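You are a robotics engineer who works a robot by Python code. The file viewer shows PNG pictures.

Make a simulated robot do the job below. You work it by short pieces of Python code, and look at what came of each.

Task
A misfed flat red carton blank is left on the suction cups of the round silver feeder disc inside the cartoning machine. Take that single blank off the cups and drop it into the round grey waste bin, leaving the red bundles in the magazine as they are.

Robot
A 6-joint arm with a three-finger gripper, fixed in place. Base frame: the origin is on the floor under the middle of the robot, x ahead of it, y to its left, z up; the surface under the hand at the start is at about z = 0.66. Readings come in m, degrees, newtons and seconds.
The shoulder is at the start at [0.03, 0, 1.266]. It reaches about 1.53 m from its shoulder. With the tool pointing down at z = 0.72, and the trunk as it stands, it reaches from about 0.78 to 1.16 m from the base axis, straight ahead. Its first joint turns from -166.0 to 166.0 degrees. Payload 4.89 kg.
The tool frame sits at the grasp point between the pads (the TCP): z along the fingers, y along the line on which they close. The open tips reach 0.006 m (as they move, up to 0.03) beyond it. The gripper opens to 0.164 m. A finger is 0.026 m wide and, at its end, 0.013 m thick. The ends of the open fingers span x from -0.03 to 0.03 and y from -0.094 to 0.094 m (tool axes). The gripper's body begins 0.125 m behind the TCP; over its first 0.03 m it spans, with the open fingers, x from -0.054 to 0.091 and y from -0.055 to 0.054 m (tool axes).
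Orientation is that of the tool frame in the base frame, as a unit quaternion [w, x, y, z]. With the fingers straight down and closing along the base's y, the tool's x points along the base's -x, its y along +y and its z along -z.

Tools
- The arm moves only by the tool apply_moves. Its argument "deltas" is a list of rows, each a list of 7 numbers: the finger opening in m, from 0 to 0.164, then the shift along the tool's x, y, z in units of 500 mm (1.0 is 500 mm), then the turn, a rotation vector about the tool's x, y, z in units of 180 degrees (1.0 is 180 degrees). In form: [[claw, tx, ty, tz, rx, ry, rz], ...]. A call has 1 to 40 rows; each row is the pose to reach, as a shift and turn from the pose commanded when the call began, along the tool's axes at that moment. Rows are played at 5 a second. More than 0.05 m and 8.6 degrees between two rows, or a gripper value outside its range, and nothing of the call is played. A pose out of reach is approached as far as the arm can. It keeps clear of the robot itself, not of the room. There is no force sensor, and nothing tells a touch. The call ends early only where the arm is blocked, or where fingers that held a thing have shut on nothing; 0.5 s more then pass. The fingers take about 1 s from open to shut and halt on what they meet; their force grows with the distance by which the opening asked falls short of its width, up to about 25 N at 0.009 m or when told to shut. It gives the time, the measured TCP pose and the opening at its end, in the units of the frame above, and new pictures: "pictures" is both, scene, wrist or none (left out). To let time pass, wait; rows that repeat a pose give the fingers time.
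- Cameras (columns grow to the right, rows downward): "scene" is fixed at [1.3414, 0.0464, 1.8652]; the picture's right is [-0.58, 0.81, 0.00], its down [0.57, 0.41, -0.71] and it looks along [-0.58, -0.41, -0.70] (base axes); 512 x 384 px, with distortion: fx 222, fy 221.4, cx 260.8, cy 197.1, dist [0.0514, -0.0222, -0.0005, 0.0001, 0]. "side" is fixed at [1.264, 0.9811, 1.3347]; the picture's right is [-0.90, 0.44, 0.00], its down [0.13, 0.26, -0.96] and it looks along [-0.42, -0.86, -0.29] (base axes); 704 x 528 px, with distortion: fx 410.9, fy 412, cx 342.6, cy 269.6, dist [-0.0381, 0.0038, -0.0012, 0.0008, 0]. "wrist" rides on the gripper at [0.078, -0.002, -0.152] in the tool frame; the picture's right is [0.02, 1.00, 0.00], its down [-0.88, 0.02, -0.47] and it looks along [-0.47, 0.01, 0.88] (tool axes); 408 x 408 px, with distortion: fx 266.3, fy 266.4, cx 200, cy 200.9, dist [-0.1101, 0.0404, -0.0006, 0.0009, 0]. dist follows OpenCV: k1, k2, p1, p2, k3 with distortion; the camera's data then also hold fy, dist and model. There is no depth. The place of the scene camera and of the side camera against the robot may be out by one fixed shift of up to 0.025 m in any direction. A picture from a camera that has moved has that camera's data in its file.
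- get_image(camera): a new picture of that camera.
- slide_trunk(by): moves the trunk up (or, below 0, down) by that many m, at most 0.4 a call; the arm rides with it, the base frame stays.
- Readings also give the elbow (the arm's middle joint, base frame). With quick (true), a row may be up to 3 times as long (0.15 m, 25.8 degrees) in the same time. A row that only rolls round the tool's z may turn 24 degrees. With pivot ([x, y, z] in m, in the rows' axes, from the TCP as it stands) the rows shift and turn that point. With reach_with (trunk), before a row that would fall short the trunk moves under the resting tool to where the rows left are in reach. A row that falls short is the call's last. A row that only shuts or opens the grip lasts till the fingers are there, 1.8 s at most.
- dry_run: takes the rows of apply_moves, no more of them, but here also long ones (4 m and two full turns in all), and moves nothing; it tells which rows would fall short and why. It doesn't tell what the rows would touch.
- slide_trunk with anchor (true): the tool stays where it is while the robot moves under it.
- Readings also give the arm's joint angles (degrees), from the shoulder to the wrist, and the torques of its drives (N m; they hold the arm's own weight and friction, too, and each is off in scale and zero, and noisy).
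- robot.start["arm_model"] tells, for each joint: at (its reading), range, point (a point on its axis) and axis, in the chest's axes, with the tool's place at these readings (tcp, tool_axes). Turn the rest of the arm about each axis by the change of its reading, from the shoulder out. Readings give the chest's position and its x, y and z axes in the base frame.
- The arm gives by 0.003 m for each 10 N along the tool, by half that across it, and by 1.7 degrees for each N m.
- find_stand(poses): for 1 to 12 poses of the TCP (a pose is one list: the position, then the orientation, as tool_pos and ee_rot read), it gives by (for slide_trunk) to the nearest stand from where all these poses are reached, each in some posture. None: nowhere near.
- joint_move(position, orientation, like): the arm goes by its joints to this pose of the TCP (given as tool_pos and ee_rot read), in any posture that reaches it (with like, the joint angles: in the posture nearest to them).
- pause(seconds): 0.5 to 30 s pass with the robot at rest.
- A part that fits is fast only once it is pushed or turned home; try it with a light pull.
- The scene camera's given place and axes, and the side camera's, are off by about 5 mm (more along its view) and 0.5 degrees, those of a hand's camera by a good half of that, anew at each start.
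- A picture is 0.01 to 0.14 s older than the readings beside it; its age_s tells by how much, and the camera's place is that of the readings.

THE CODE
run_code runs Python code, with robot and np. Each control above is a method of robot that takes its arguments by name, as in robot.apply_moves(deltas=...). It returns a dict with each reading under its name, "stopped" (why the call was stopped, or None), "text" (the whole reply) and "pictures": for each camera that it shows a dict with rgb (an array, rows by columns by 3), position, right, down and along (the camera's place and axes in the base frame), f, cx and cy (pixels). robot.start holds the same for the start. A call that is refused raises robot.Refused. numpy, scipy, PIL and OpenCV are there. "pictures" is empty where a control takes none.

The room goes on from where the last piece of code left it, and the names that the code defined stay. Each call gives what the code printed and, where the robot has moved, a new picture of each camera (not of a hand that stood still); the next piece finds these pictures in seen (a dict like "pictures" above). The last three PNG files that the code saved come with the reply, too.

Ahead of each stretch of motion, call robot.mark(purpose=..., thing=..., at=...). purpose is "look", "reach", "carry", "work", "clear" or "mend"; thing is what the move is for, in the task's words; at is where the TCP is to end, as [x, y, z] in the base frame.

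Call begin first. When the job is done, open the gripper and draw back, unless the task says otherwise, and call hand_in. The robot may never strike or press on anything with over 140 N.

Request:
begin()

```text
The code runs in /workdir/runs/start0.
clock: 0.0
tool_pos: [0.1693, -0.608, 1.5563]
ee_rot: [0.0, -0.001, 1.0, 0.0]
gripper_width: 0.1635
joint angles: [77.0, -2.3, 0.0, 90.5, 0.0, 90.0, -77.0]
joint torques: [-2.0, -26.14, -1.31, -25.11, 0.25, -0.33, 0.04]
elbow: [0.0256, 0.0245, 1.8596]
trunk travel left (down, up): [-0.313, 0.077]
chest position: [0.0003, 0.0005, 1.2655]
chest axes: [[1.0, -0.0004, 0.0], [0.0004, 1.0, 0.0], [0.0, 0.0, 1.0]]
at 0 s; pictures: scene, wrist, side
```

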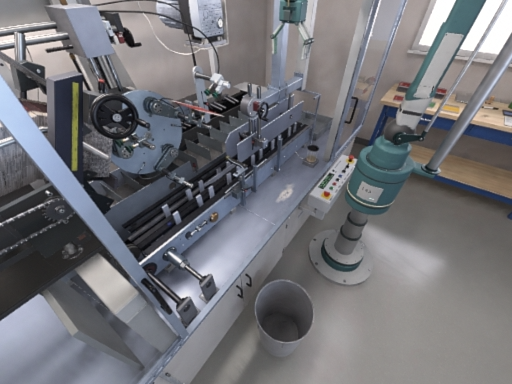

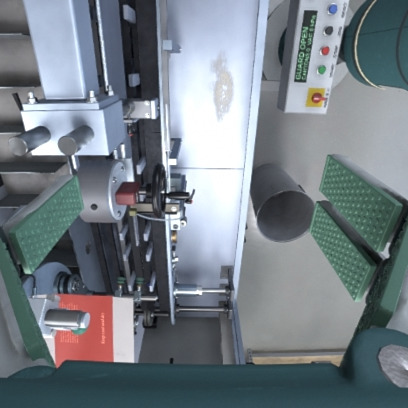

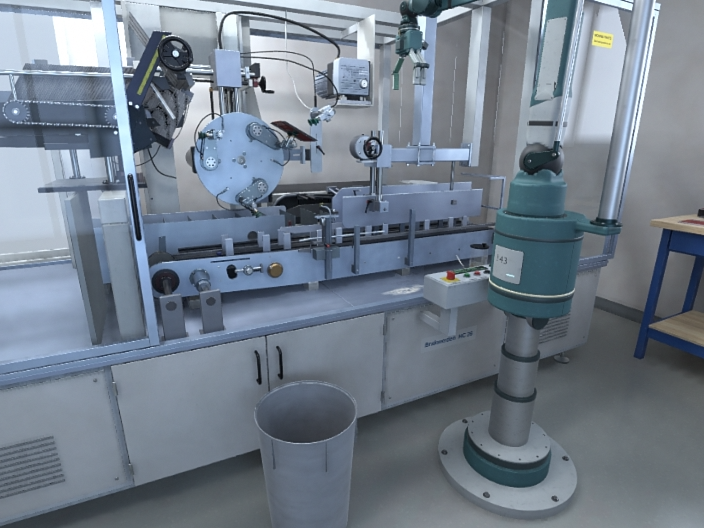

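```python
from PIL import Image
import cv2, json
S=robot.start
print(S.keys())
print(S['arm_model'])
for k,p in S['pictures'].items():
    print(k,{a:(b if a!='rgb' else b.shape) for a,b in p.items()})
def crop(p,box,s,name):
    im=Image.fromarray(p['rgb']).crop(box); im=im.resize((im.width*s,im.height*s),Image.BICUBIC); im.save(name)
P=S['pictures']
crop(P['scene'],(130,50,290,170),6,'a.png')
crop(P['side'],(220,70,400,210),6,'b.png')
crop(P['wrist'],(0,0,408,408),3,'c.png')
```

```text
dict_keys(['stopped', 'text', 'clock', 'tool_pos', 'ee_rot', 'gripper_width', 'joint angles', 'joint torques', 'elbow', 'trunk travel left (down, up)', 'chest position', 'chest axes', 'pictures', 'arm_model'])
{'at': [76.99, -2.33, 0.0, 90.46, -0.01, 89.99, -76.96], 'range': [[-164.0, 164.0], [-52.0, 84.0], [0.0, 0.0], [28.0, 167.0], [-164.0, 164.0], [-115.0, 115.0], [-172.0, 172.0]], 'point': [[0.03, 0.0, -0.178], [0.03, 0.0, 0.0], [0.0284, 0.007, 0.1777], [0.0246, 0.0235, 0.5923], [0.1478, -0.5096, 0.5879], [0.1703, -0.6071, 0.5879], [0.1703, -0.6071, 0.5229]], 'axis': [[0.0, 0.0, -1.0], [0.0, 0.0, 0.0], [0.0, 0.0, 0.0], [0.0, 0.0, 0.0], [0.2252, -0.9743, 0.0], [0.9743, 0.2252, -0.0001], [-0.0001, -0.0001, -1.0]], 'slides': [False, False, False, False, False, False, False], 'tcp': [0.1703, -0.6071, 0.2909], 'tool_axes': [[-1.0, 0.0004, 0.0001], [0.0004, 1.0, -0.0001], [-0.0001, -0.0001, -1.0]]}
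scene {'position': array([1.3414, 0.0464, 1.8652]), 'right': array([-0.5819,  0.8132,  0.    ]), 'down': array([ 0.5704,  0.4081, -0.7128]), 'along': array([-0.5797, -0.4148, -0.7013]), 'f': 222.0, 'cx': 260.8, 'cy': 197.1, 'fy': 221.4, 'dist': array([ 0.0514, -0.0222, -0.0005,  0.0001,  0.    ]), 'model': 'radial', 'age_s': 0.024, 'rgb': (384, 512, 3)}
wrist {'position': array([ 0.0927, -0.607 ,  1.7089]), 'right': array([-0.0203,  0.9998, -0.0012]), 'down': array([0.8811, 0.0184, 0.4727]), 'along': array([ 0.4726,  0.0085, -0.8813]), 'f': 266.3, 'cx': 200.0, 'cy': 200.9, 'fy': 266.4, 'dist': array([-0.1101,  0.0404, -0.0006,  0.0009,  0.    ]), 'model': 'radial', 'age_s': 0.034, 'rgb': (408, 408, 3)}
side {'position': array([1.264 , 0.9811, 1.3347]), 'right': array([-0.8988,  0.4383,  0.    ]), 'down': array([ 0.1281,  0.2627, -0.9563]), 'along': array([-0.4191, -0.8596, -0.2923]), 'f': 410.9, 'cx': 342.6, 'cy': 269.6, 'fy': 412.0, 'dist': array([-0.0381,  0.0038, -0.0012,  0.0008,  0.    ]), 'model': 'radial', 'age_s': 0.032, 'rgb': (528, 704, 3)}
at 0 s; pictures: a.png, b.png, c.png
```

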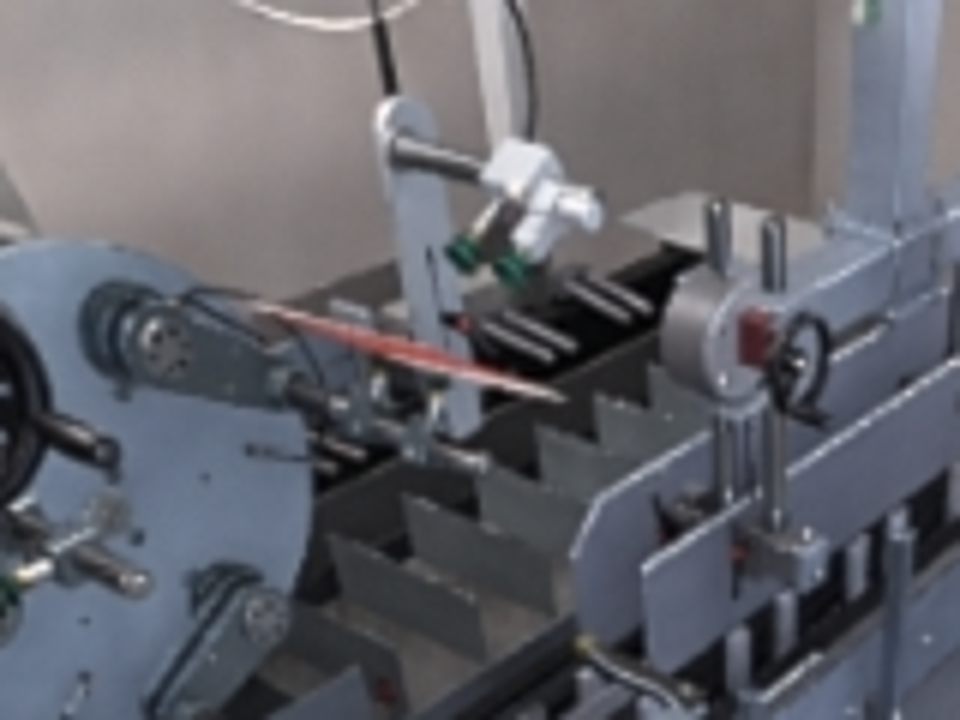

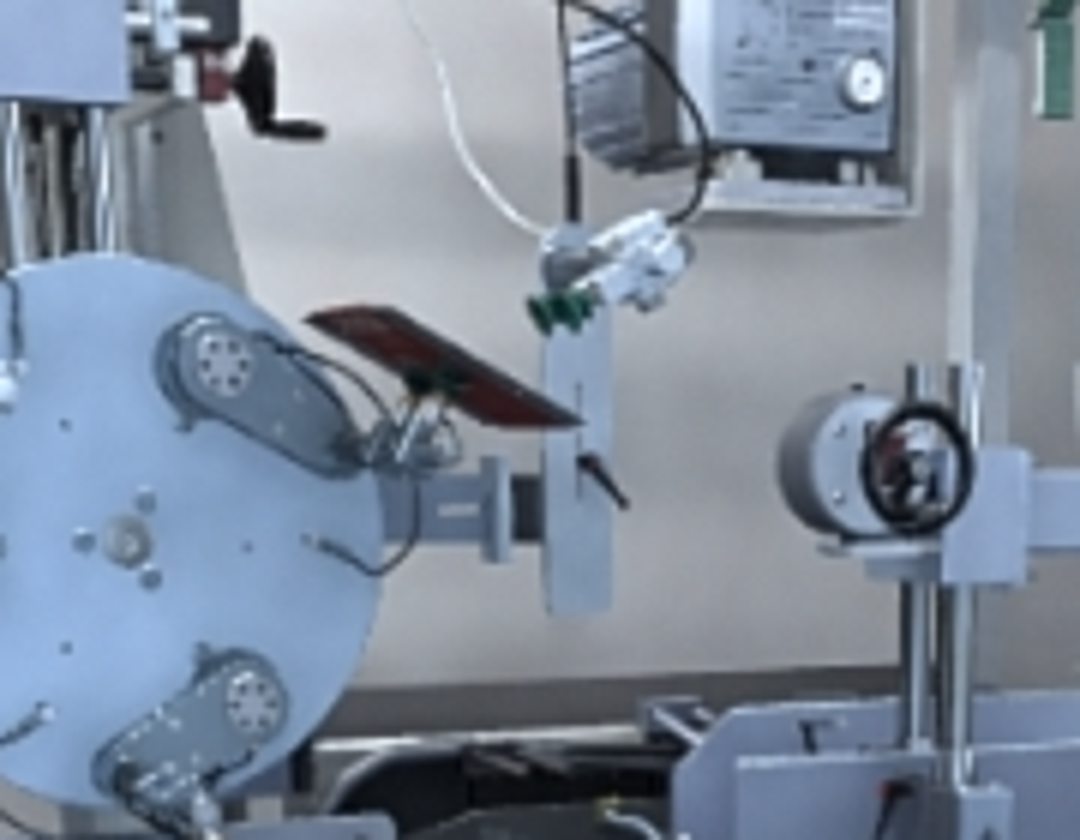

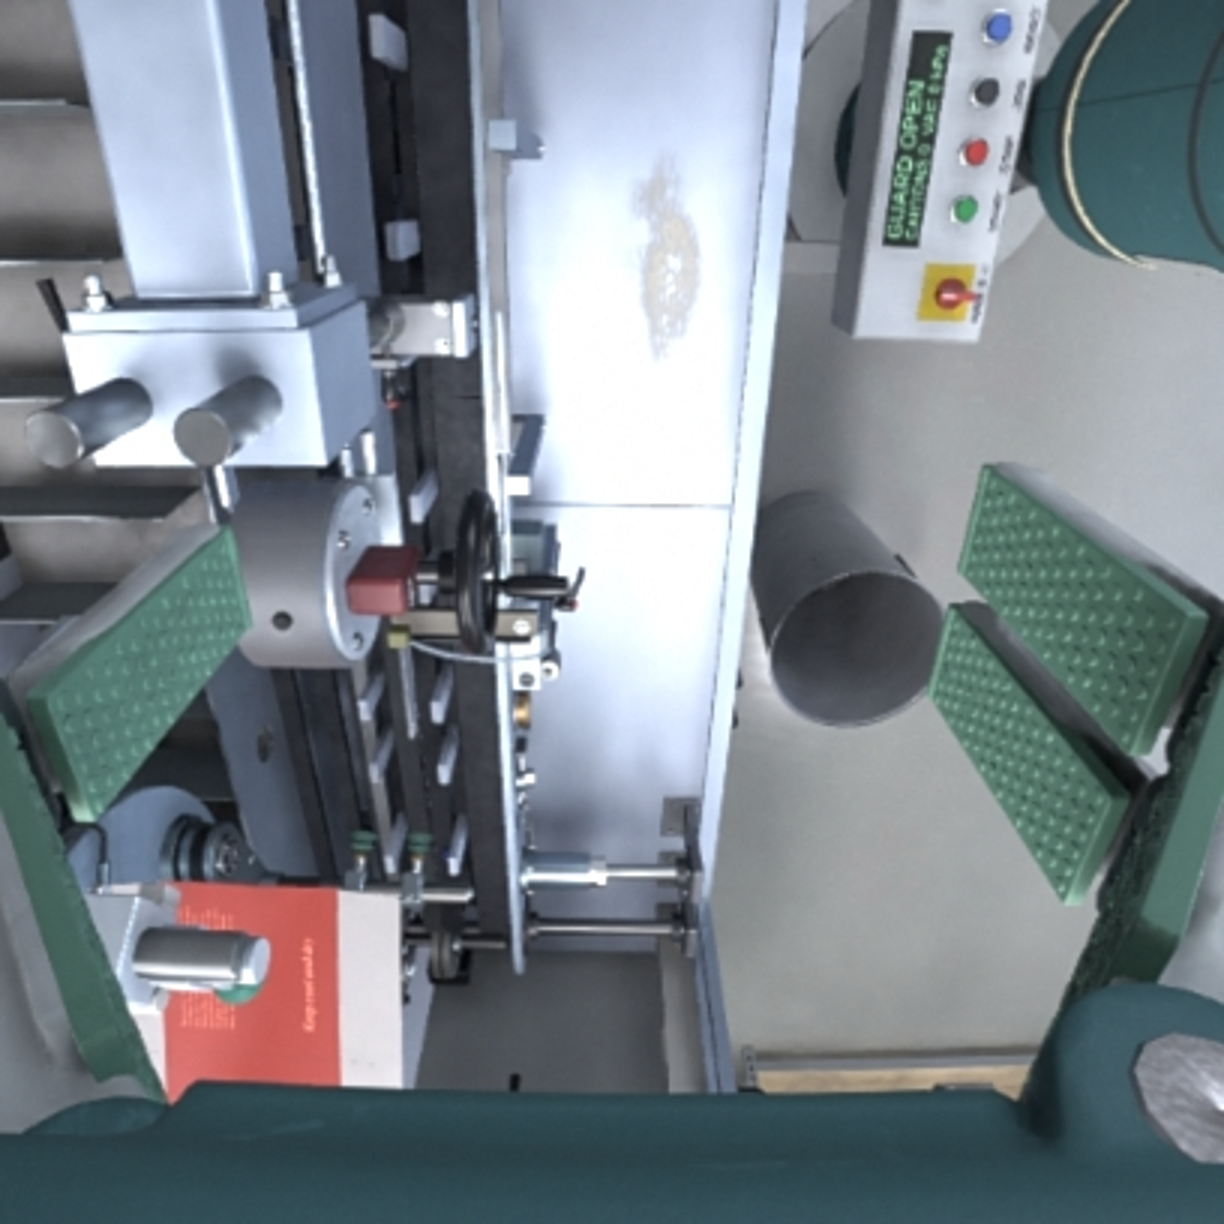

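```python
def grid(p,box,s,name,step=10):
    im=Image.fromarray(p['rgb']).crop(box); im=im.resize((im.width*s,im.height*s),Image.BICUBIC)
    a=np.array(im).copy()
    for x in range((box[0]//step+1)*step,box[2],step):
        X=int((x-box[0]+0.5)*s); cv2.line(a,(X,0),(X,8),(255,255,0),1); cv2.putText(a,str(x),(X-12,20),0,0.4,(255,255,0),1)
        for y in range((box[1]//step+1)*step,box[3],step):
            Y=int((y-box[1]+0.5)*s); cv2.circle(a,(X,Y),1,(255,255,0),-1)
    for y in range((box[1]//step+1)*step,box[3],step):
        Y=int((y-box[1]+0.5)*s); cv2.putText(a,str(y),(2,Y+4),0,0.4,(255,255,0),1)
    Image.fromarray(a).save(name)
crop(P['scene'],(0,0,512,384),3,'a.png')
crop(P['side'],(0,0,704,528),2,'b.png')
grid(P['side'],(255,95,345,165),13,'c.png')
```

```text
at 0 s; pictures: a.png, b.png, c.png
```

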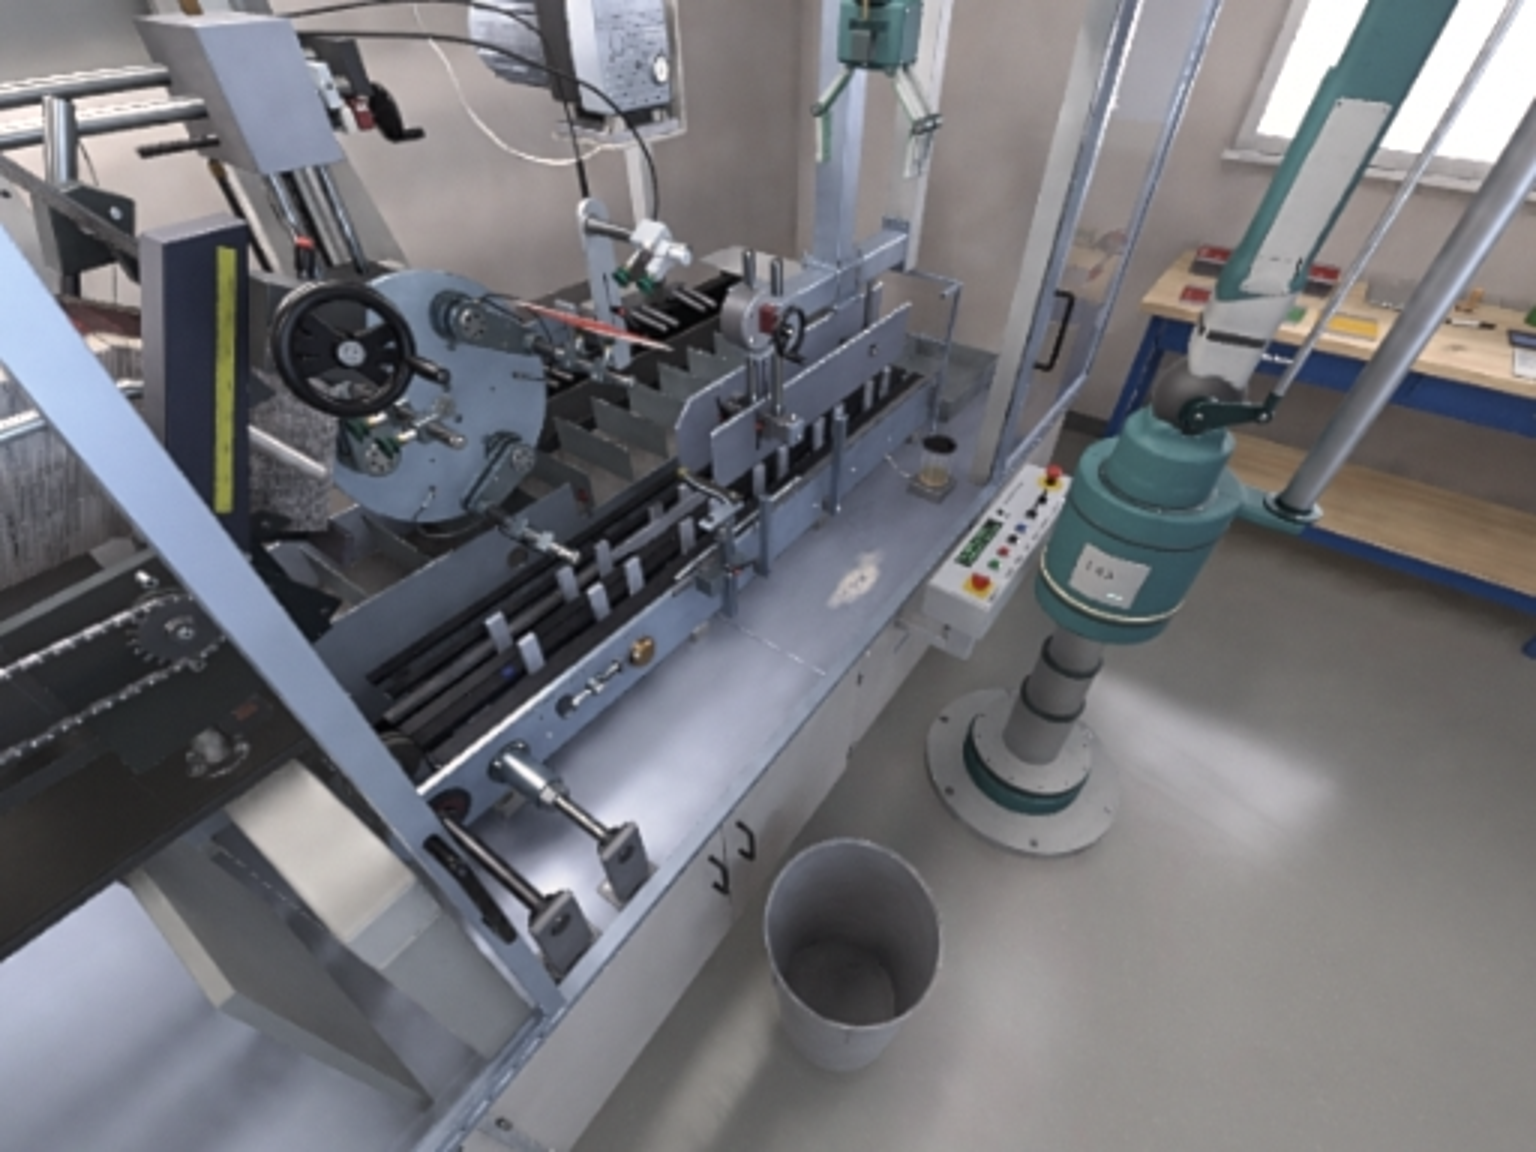

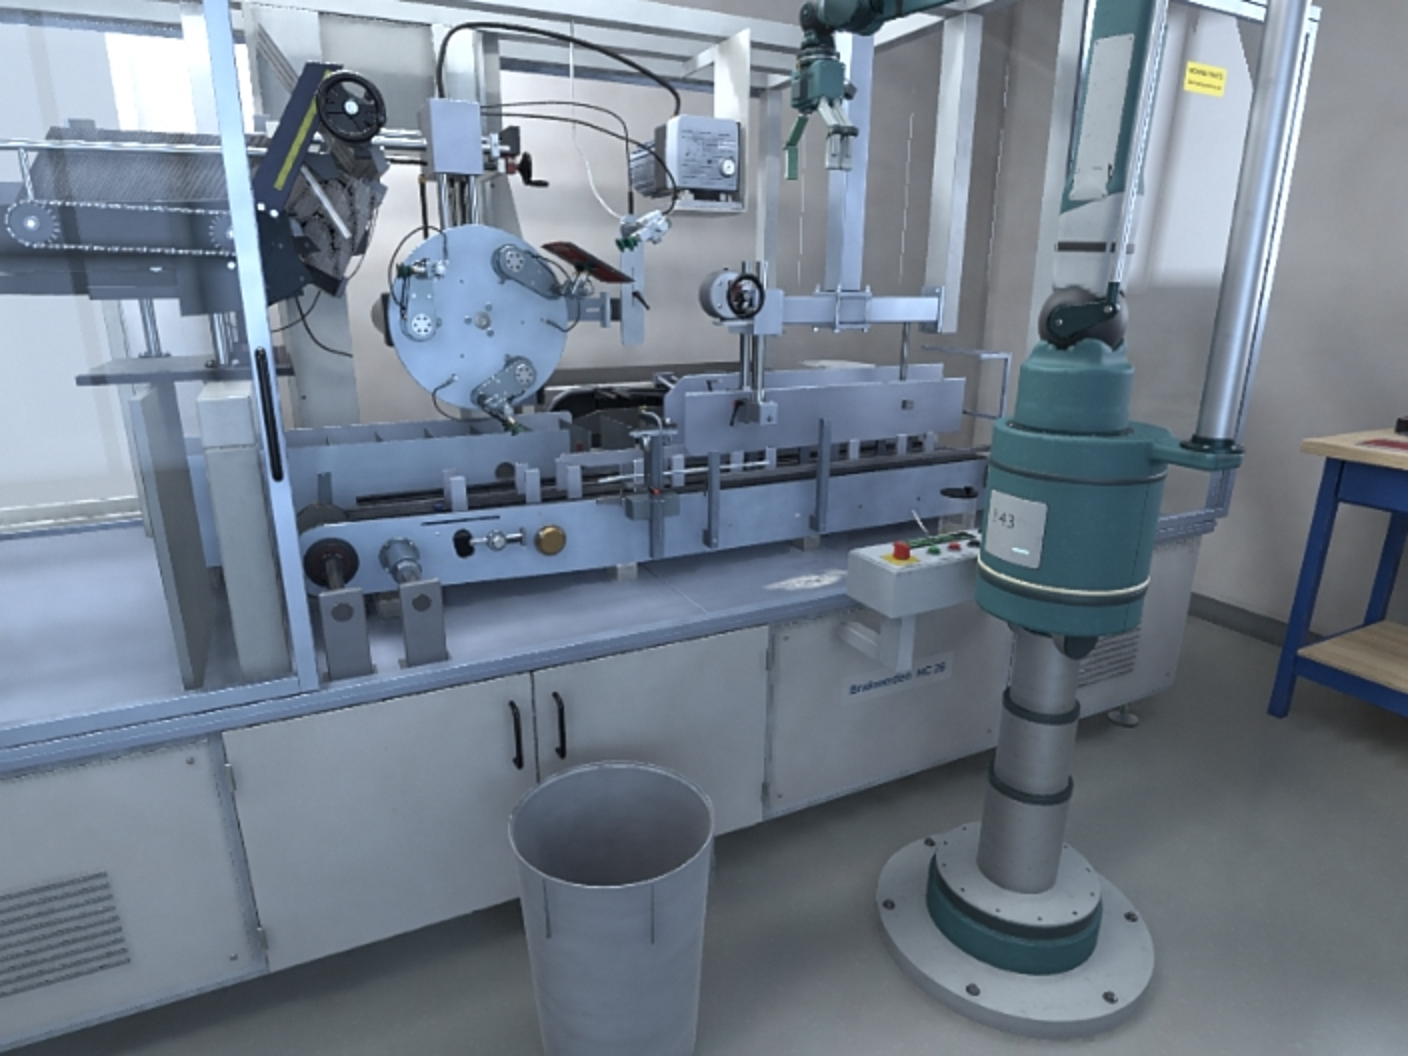

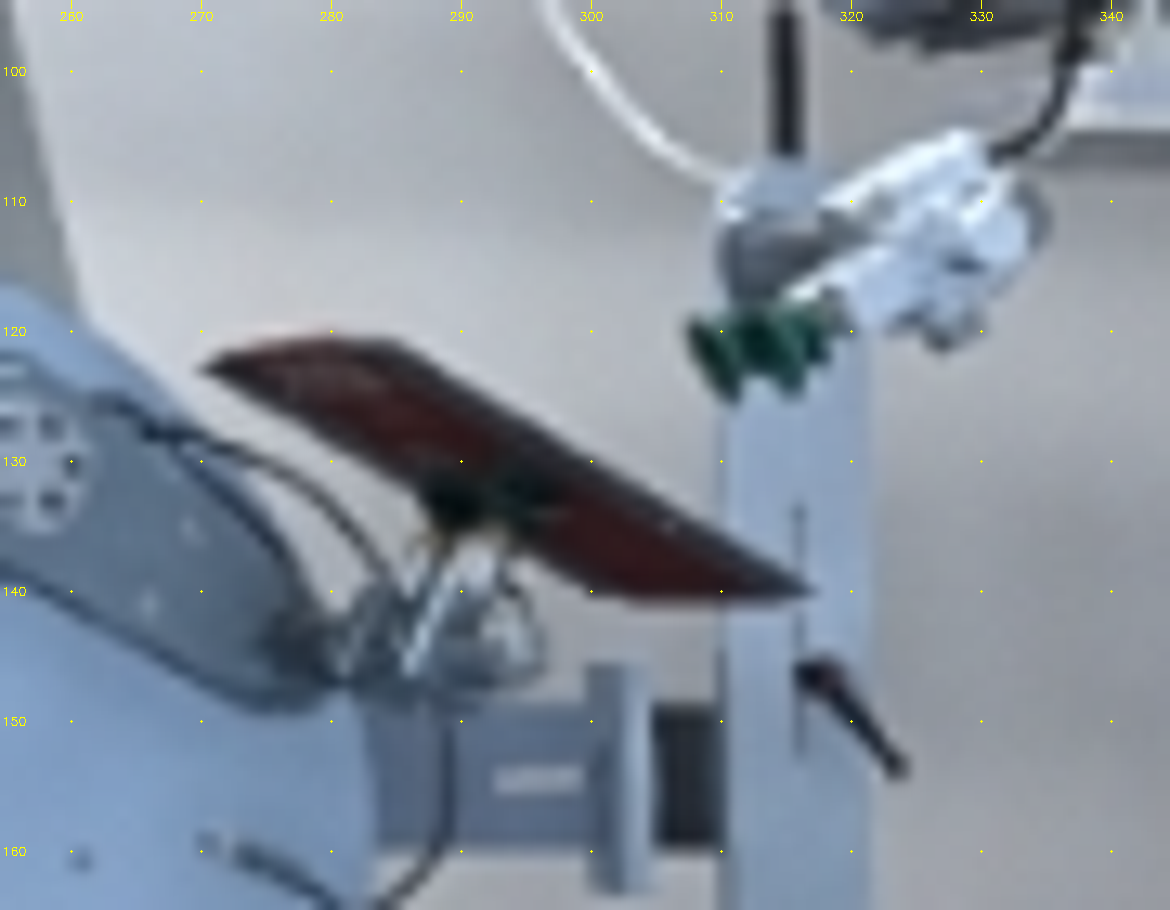

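```python
grid(P['scene'],(155,65,245,135),13,'a.png')
grid(P['wrist'],(10,270,160,380),8,'b.png')
def K(p): return np.array([[p['f'],0,p['cx']],[0,p.get('fy',p['f']),p['cy']],[0,0,1]])
def Rm(p): return np.array([p['right'],p['down'],p['along']])
def ray(p,uv):
    x=cv2.undistortPoints(np.array([[uv]],float),K(p),np.array(p['dist']))[0,0]
    d=Rm(p).T@np.array([x[0],x[1],1]); return np.array(p['position']),d/np.linalg.norm(d)
def proj(p,X):
    X=np.atleast_2d(np.array(X,float)); c=(X-p['position'])@Rm(p).T
    return cv2.projectPoints(c,np.zeros(3),np.zeros(3),K(p),np.array(p['dist']))[0][:,0]
def tri(obs):
    A=np.zeros((3,3));b=np.zeros(3);rs=[]
    for p,uv in obs:
        o,d=ray(p,uv);M=np.eye(3)-np.outer(d,d);A+=M;b+=M@o;rs.append((o,M))
    X=np.linalg.solve(A,b)
    return X.round(4),[round(float(np.linalg.norm(M@(X-o))),4) for o,M in rs]
def onz(p,uv,z,ax=2):
    o,d=ray(p,uv);return o+d*(z-o[ax])/d[ax]
np.set_printoptions(precision=4,suppress=True)
print(tri([(P['scene'],(224,116.3)),(P['side'],(317,140.2)),(P['wrist'],(133.3,297.3))]))
print(tri([(P['side'],(317,140.2)),(P['wrist'],(133.3,297.3))]))
```

```text
(array([ 0.5376, -0.7496,  1.3433]), [0.0141, 0.0097, 0.0228])
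(array([ 0.5371, -0.7411,  1.3386]), [0.0156, 0.0156])
at 0 s; pictures: a.png, b.png
```

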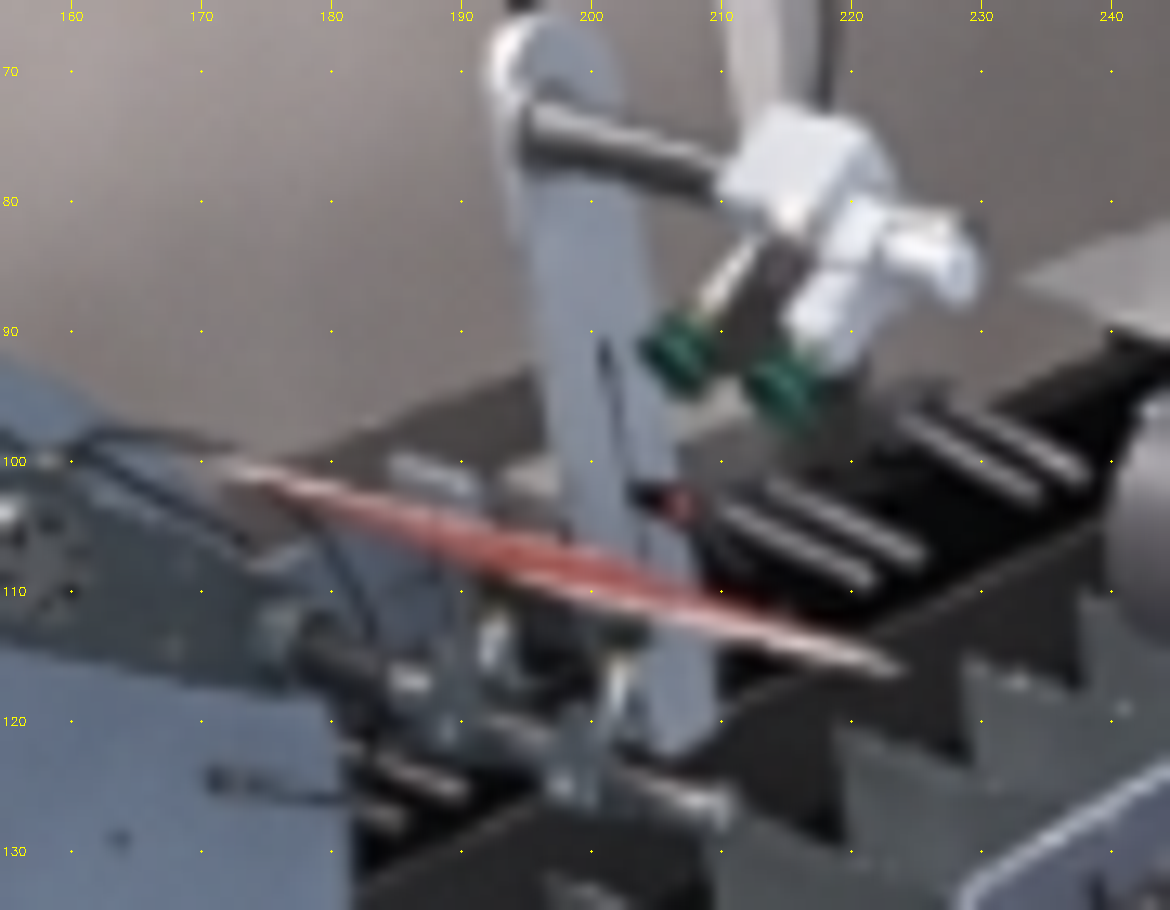

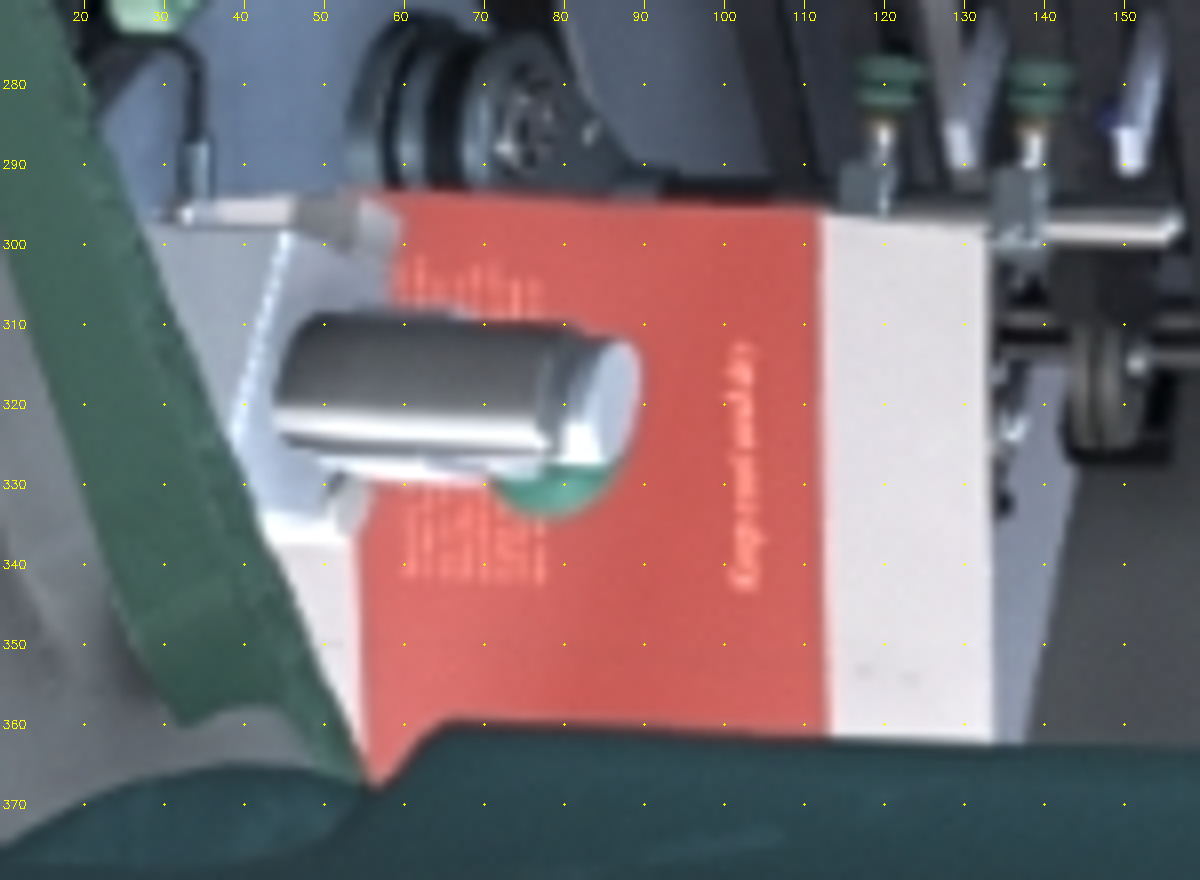

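```python
tips=np.array([[0.1693,-0.608-0.088,1.5503],[0.1693-0.017,-0.608+0.088,1.5503],[0.1693+0.017,-0.608+0.088,1.5503]])
print(proj(P['scene'],tips),proj(P['side'],tips))
def multi(items,name):
    ims=[]
    for p,box,s in items:
        grid(p,box,s,'/tmp/t.png'); ims.append(Image.open('/tmp/t.png').copy())
    W=sum(i.width for i in ims);H=max(i.height for i in ims)
    o=Image.new('RGB',(W,H));x=0
    for i in ims:o.paste(i,(x,0));x+=i.width
    o.save(name)
multi([(P['scene'],(260,0,325,70),10),(P['side'],(380,25,445,95),10)],'a.png')
multi([(P['scene'],(305,150,360,215),9),(P['side'],(435,255,500,295),8),(P['wrist'],(295,0,350,115),6)],'b.png')
multi([(P['scene'],(235,75,280,135),10),(P['side'],(345,122,395,180),10),(P['wrist'],(0,110,200,230),3)],'c.png')
```

```text
[[275.447   57.8107]
 [306.448   62.2935]
 [303.2559  63.8787]] [[397.9654  94.1452]
 [424.8869  90.0352]
 [418.1717  89.5447]]
at 0 s; pictures: b.png, t.png, c.png
```

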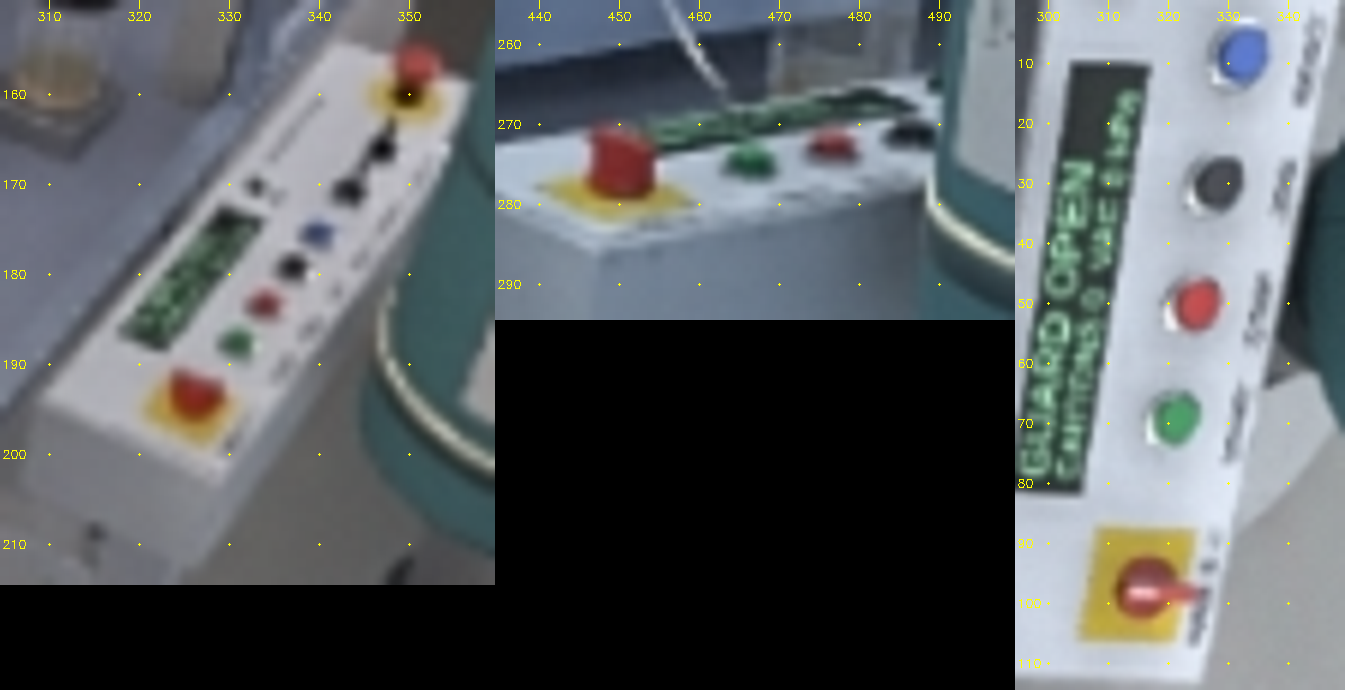

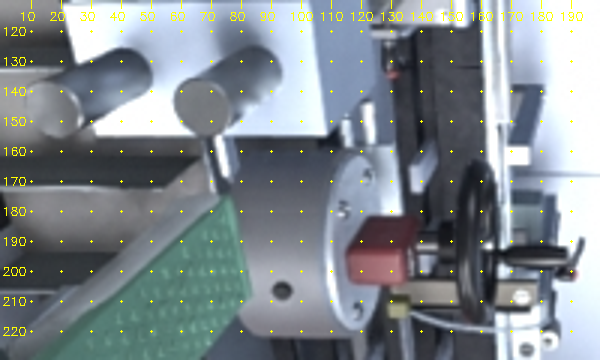

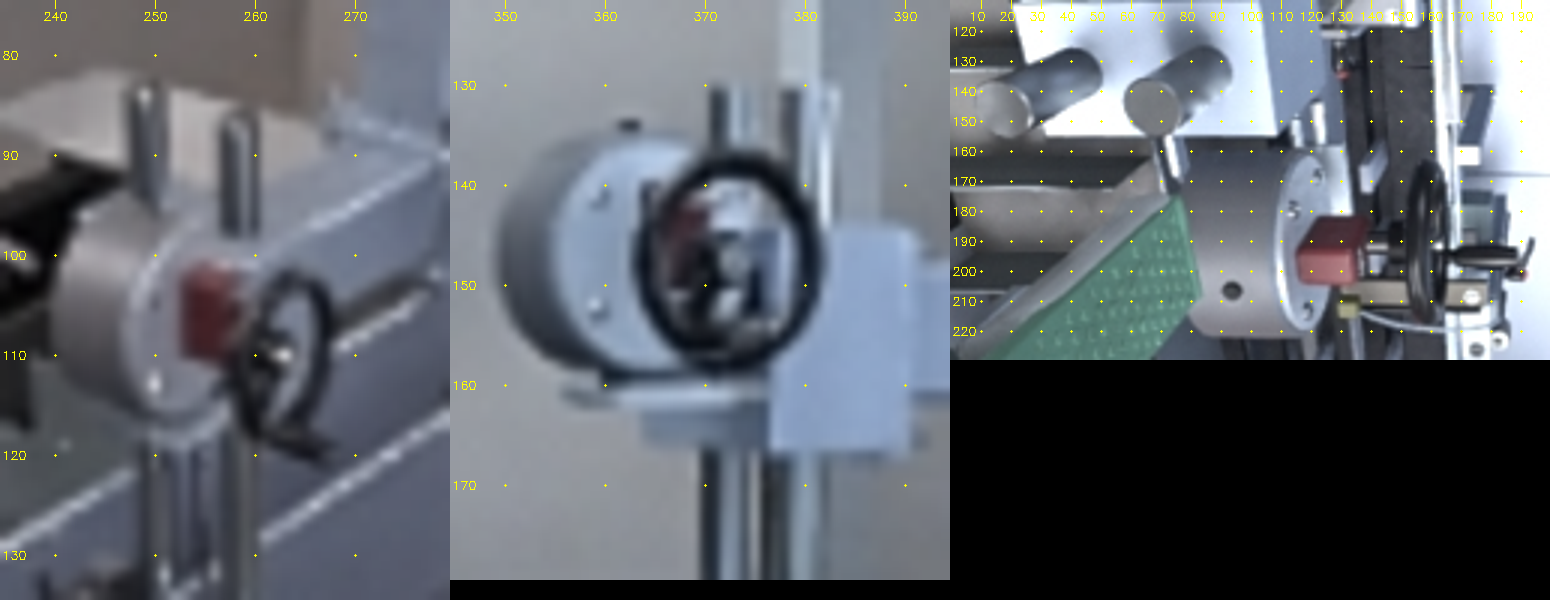

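```python
def gridim(p,box,s,step=10,pts=None):
    im=Image.fromarray(p['rgb']).crop(box); im=im.resize((im.width*s,im.height*s),Image.BICUBIC)
    a=np.array(im).copy()
    for x in range((box[0]//step+1)*step,box[2],step):
        X=int((x-box[0]+0.5)*s); cv2.line(a,(X,0),(X,8),(255,255,0),1); cv2.putText(a,str(x),(X-12,20),0,0.4,(255,255,0),1)
        for y in range((box[1]//step+1)*step,box[3],step):
            Y=int((y-box[1]+0.5)*s); cv2.circle(a,(X,Y),1,(255,255,0),-1)
    for y in range((box[1]//step+1)*step,box[3],step):
        Y=int((y-box[1]+0.5)*s); cv2.putText(a,str(y),(2,Y+4),0,0.4,(255,255,0),1)
    if pts is not None:
        for u,v in pts: cv2.circle(a,(int((u-box[0]+0.5)*s),int((v-box[1]+0.5)*s)),4,(255,0,255),1)
    return Image.fromarray(a)
def multi(items,name):
    ims=[gridim(*i) for i in items]
    W=sum(i.width for i in ims);H=max(i.height for i in ims)
    o=Image.new('RGB',(W,H));x=0
    for i in ims:o.paste(i,(x,0));x+=i.width
    o.save(name)
multi([(P['scene'],(260,0,325,70),10,10,proj(P['scene'],tips)),(P['side'],(380,25,445,100),10,10,proj(P['side'],tips))],'a.png')
multi([(P['scene'],(245,270,325,365),6),(P['side'],(245,370,365,460),5),(P['wrist'],(240,155,325,250),5)],'b.png')
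multi([(P['scene'],(300,220,380,295),8),(P['side'],(430,400,590,528),6)],'c.png')
```

```text
at 0 s; pictures: a.png, b.png, c.png
```

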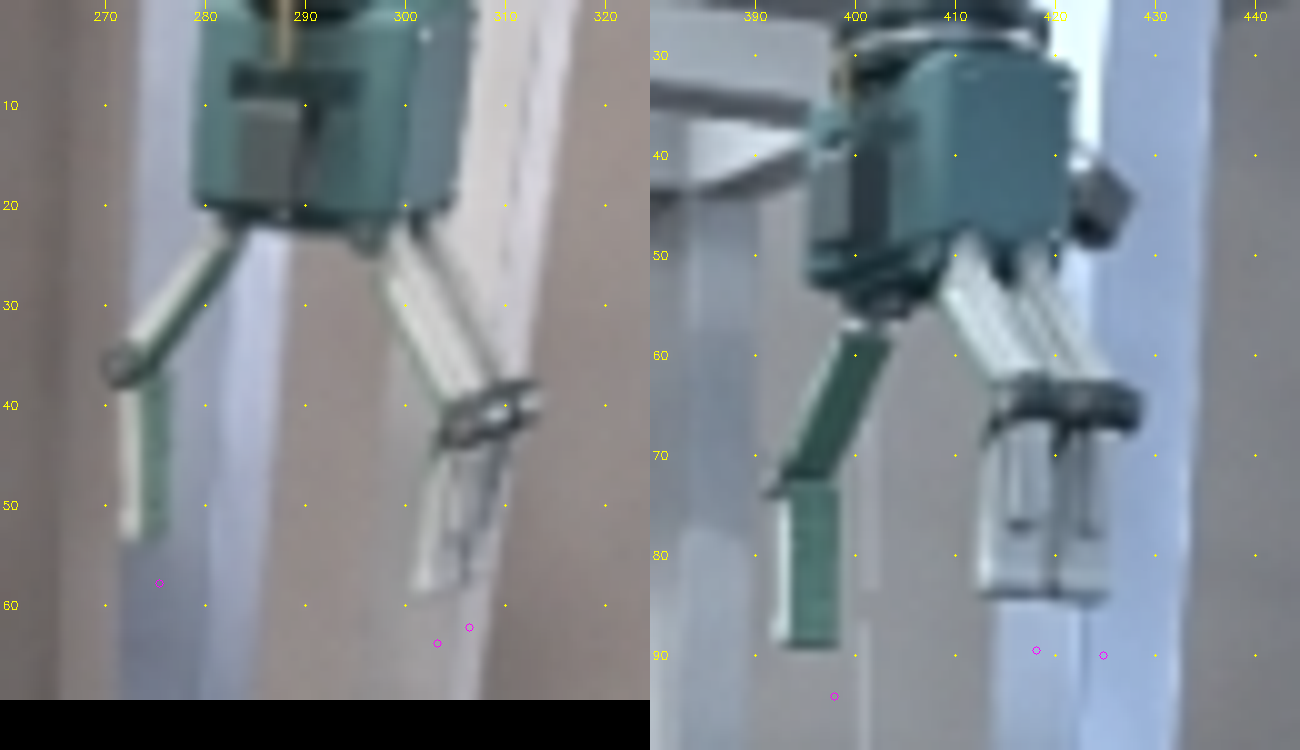

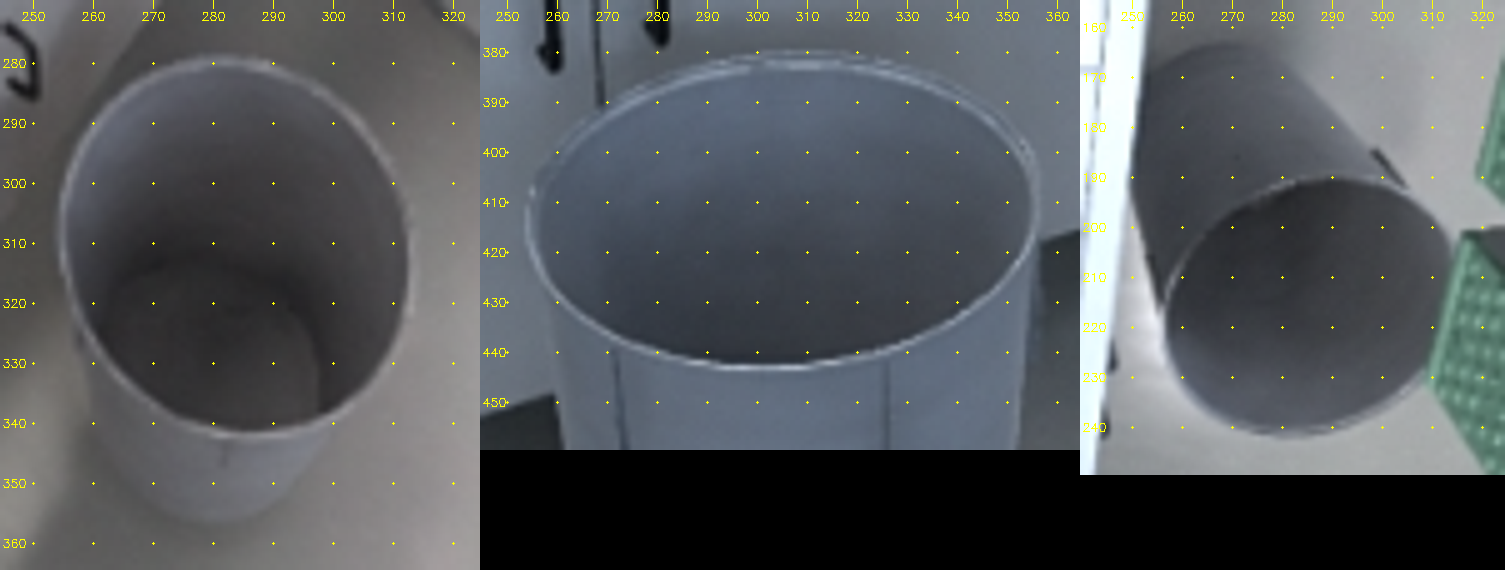

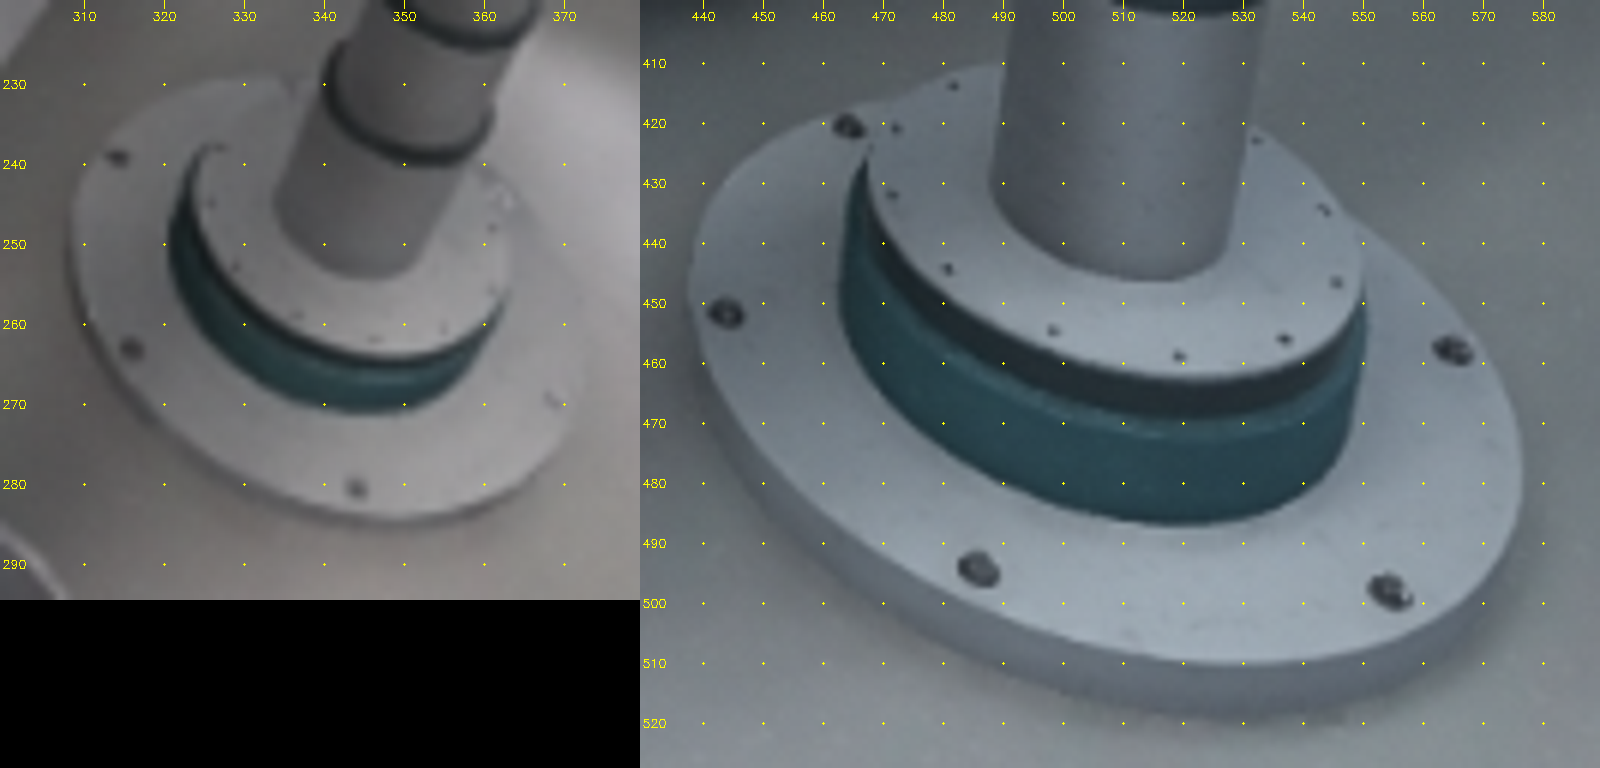

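```python
from scipy.optimize import least_squares
from scipy.spatial.transform import Rotation as Rot
def adj(p,t,r):
    q=dict(p);R=Rot.from_rotvec(r).as_matrix()
    q['position']=np.array(p['position'])+t
    for k in('right','down','along'):q[k]=R@np.array(p[k])
    return q
known=[(tips[0],{'scene':(273.8,53.6),'side':(395,89)}),(tips[1],{'scene':(305.3,58),'side':(422.3,84.6)}),(tips[2],{'scene':(302.5,59.2),'side':(415.8,84)})]
free={'green':{'scene':(330.8,187.4),'side':(466.3,273.8),'wrist':(321.3,69.2)},
'red':{'scene':(333.9,183.2),'side':(476.6,272),'wrist':(325,50)},
'black':{'scene':(337,179.1),'side':(486.3,270.6),'wrist':(328.6,30)},
'rod1':{'scene':(249,83.3),'side':(373,130.3),'wrist':(17.5,145.5)},
'rod2':{'scene':(258.3,86),'side':(380.3,130.3),'wrist':(67.3,145.3)},
'screw':{'side':(362.5,133.5),'wrist':(93.8,206.3)},
'cNL':{'scene':(224,116.3),'side':(317.3,140.2),'wrist':(133,296.8)},
'head':{'scene':(228.3,85.3),'side':(332,112.5),'wrist':(86.3,318.7)},
}
bolts={'side':[(464.3,420.5),(443.8,451.7),(485.9,494.3),(554.3,498),(565,457.8)],'scene':[(314.2,239.2),(316,263.1),(344,280.5),(368.3,269.4),(363,244.6)]}
names=list(free)
X0=np.concatenate([tri([(P[c],uv) for c,uv in free[n].items()])[0] for n in names])
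for i in range(5):print(tri([(P[c],bolts[c][i]) for c in bolts]))
def cams(x):
    return {'scene':adj(P['scene'],x[0:3]+x[18:21],x[3:6]),'side':adj(P['side'],x[6:9]+x[18:21],x[9:12]),'wrist':adj(P['wrist'],x[12:15],x[15:18])}
def res(x):
    C=cams(x);r=[]
    for X,o in known:
        for c,uv in o.items(): r+=list((proj(C[c],X)[0]-uv)/0.5)
    for i,n in enumerate(names):
        for c,uv in free[n].items(): r+=list((proj(C[c],x[24+3*i:27+3*i])[0]-uv)/0.5)
    rb,h,a=x[21:24]
    for i in range(5):
        X=[rb*np.cos(a+i*np.pi/3),rb*np.sin(a+i*np.pi/3),h]
        for c in bolts:r+=list((proj(C[c],X)[0]-bolts[c][i])/0.5)
    r+=list(x[0:3]/0.006)+list(x[6:9]/0.006)+list(x[12:15]/0.003)+list(x[3:6]/0.008)+list(x[9:12]/0.008)+list(x[15:18]/0.004)+list(x[18:21]/0.015)
    return np.array(r)
x0=np.concatenate([np.zeros(21),[0.22,0.04,-np.pi/2],X0])
f=least_squares(res,x0);print(f.cost,f.x[:24].reshape(-1,3));print(res(f.x).round(1))
C=cams(f.x)
for i,n in enumerate(names):print(n,f.x[24+3*i:27+3*i])
```

```text
(array([ 0.0149, -0.2599,  0.0632]), [0.0082, 0.0082])
(array([ 0.2382, -0.1364,  0.0629]), [0.0069, 0.0069])
(array([0.2458, 0.1198, 0.0639]), [0.0085, 0.0085])
(array([0.0289, 0.2519, 0.065 ]), [0.0081, 0.0081])
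(array([-0.1854,  0.1366,  0.0753]), [0.0063, 0.0063])
13.84988662706582 [[-0.0048  0.0018 -0.0044]
 [ 0.0035  0.0067  0.0077]
 [ 0.0022 -0.0008  0.0004]
 [-0.0015  0.0013  0.0013]
 [-0.0015 -0.0022  0.0048]
 [ 0.0008 -0.0015 -0.0032]
 [-0.016   0.0062 -0.0247]
 [ 0.2554  0.0457 -1.5916]]
[ 0.2 -0.9  0.9  0.4  0.3 -0.6 -0.1 -0.  -0.8 -0.  -0.6  0.1 -0.2 -0.2
 -0.3  0.2  0.2 -0.1  0.1 -0.2 -0.3  0.2  0.1 -0.1 -0.1  0.2 -0.1 -0.1
  0.1 -0.1 -0.3  0.5  0.  -0.5  0.  -0.1 -0.5  0.6 -0.1 -0.7  0.1 -0.1
  0.1  0.  -0.   0.   1.8  1.2  0.5  0.7 -0.8  1.  -0.  -0.2 -0.5 -0.5
  0.1 -0.3 -0.   0.5  0.5 -0.2  0.1 -0.2 -0.2 -0.  -0.2 -0.2  0.  -0.1
  0.4  0.   0.5  0.4  0.1  0.1 -1.2 -0.3 -0.8  0.3 -0.7  0.4 -0.1  0.1
 -0.5 -0.7  1.6  0.4  0.8  1.  -0.2  0.2  0.2  0.2 -0.4 -0.8 -1.1  0.4
 -1.6]
green [ 0.1001 -0.2265  0.8084]
red [ 0.0452 -0.2262  0.8087]
black [-0.0092 -0.2261  0.8079]
rod1 [ 0.1908 -0.8527  1.38  ]
rod2 [ 0.1912 -0.7832  1.3784]
screw [ 0.2937 -0.7707  1.3607]
cNL [ 0.5308 -0.7434  1.3283]
head [ 0.4451 -0.7808  1.4494]
at 0 s; pictures: none, as the robot has not moved
```

```python
print('NU',tri([(C['side'],(284.5,120.5)),(C['scene'],(192,108.5))]))
print('FU',tri([(C['side'],(269.7,123)),(C['scene'],(171.5,100.3))]))
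print('FL',tri([(C['side'],(301,140.7)),(C['scene'],(203,107.5))]))
print('cupN',tri([(C['side'],(294.5,132.5)),(C['scene'],(202,112))]))
print('cupF',tri([(C['side'],(289.5,133)),(C['scene'],(193,109))]))
print('rod end',tri([(C['side'],(294,144.5)),(C['scene'],(210,126.5))]))
print('upper cups',tri([(C['side'],(315,121.5)),(C['scene'],(214.5,94.5))]),tri([(C['side'],(310,122)),(C['scene'],(206.5,91.5))]))
print('handwheel handle',tri([(C['wrist'],(188,196)),(C['scene'],(267,119.8))]))
def rect(x):
    c=x[:3];R=Rot.from_euler('yxz',x[3:6]).as_matrix();W,L=x[6:8]
    u=R[:,0];v=-R[:,1]
    return np.array([c,c+W*u,c+W*u+L*v,c+L*v]),R
def dline(p,A,B,uv):
    o,d=ray(p,uv);n=np.cross(A-o,B-o);n/=np.linalg.norm(n);return (n@d)*p['f']
def rr(x):
    Q,R=rect(x);r=[]
    for i,c,uv,s in[(0,'scene',(224,116.3),1),(0,'side',(317.3,140.2),.7),(0,'wrist',(133,296.8),.4),(1,'side',(284.5,120.5),.7),(1,'scene',(192,108.5),2),(2,'side',(269.7,123),.7),(2,'scene',(171.5,100.3),1),(3,'side',(301,140.7),1)]:
        r+=list((proj(C[c],Q[i])[0]-uv)/s)
    r+=[dline(C['wrist'],Q[0],Q[1],(133.7,362))/.4,dline(C['wrist'],Q[0],Q[3],(60,293.4))/.4]
    return r
g=least_squares(rr,[0.53,-0.743,1.328,-0.5,0,0,0.17,0.17]);print(g.x,np.degrees(g.x[3:6]),np.round(rr(g.x),1));Q,RB=rect(g.x);print(Q,RB)
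rim={'scene':[(254.6,306),(282,279.3),(312.8,314),(286,342),(260,290),(305,290),(304,334.5),(262,328)],'side':[(254,412),(356,409),(308,381),(302,443),(270,437),(340,431),(275,388.5),(340,388)],'wrist':[(256.5,219),(290,190),(282,241.7),(270,196),(300,237),(265,236.5)]}
def rb(x):
    return [np.linalg.norm(onz(C[c],uv,x[2])[:2]-x[:2])-x[3] for c in rim for uv in rim[c]]
b=least_squares(rb,[0.7,0,0.5,0.15]);print('bin',b.x,np.abs(b.fun).max())
multi([(C['scene'],(155,65,245,135),7,10,proj(C['scene'],Q)),(C['side'],(255,95,345,165),7,10,proj(C['side'],Q))],'a.png')
```

```text
NU (array([ 0.6654, -0.8053,  1.4061]), [0.0087, 0.0087])
FU (array([ 0.6827, -0.9391,  1.408 ]), [0.0025, 0.0025])
FL (array([ 0.5438, -0.8949,  1.3346]), [0.0091, 0.0091])
cupN (array([ 0.6108, -0.8161,  1.3622]), [0.0007, 0.0007])
cupF (array([ 0.6128, -0.8783,  1.3616]), [0.0008, 0.0008])
rod end (array([ 0.6349, -0.7508,  1.3134]), [0.0026, 0.0026])
upper cups (array([ 0.5074, -0.8239,  1.412 ]), [0.0015, 0.0015]) (array([ 0.5081, -0.8807,  1.4133]), [0.0027, 0.0027])
handwheel handle (array([ 0.3204, -0.6268,  1.2675]), [0.0015, 0.0015])
[ 0.53   -0.7426  1.3278 -0.4919  0.0093  0.0035  0.1716  0.2003] [-28.1843   0.5314   0.198 ] [ 1.1  0.7  0.7  0.7 -0.1  0.2 -1.  -0.4  4.   1.3  0.4 -0.1 -0.7  0.3
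  0.6  0.8 -0.4  0.4]
[[ 0.53   -0.7426  1.3278]
 [ 0.6813 -0.7429  1.4089]
 [ 0.682  -0.9431  1.407 ]
 [ 0.5307 -0.9429  1.326 ]] [[ 0.8814 -0.0035 -0.4723]
 [-0.0013  1.     -0.0098]
 [ 0.4723  0.0093  0.8814]]
bin [ 0.8508 -0.1162  0.4752  0.1676] 0.006002636042911652
at 0 s; pictures: a.png
```

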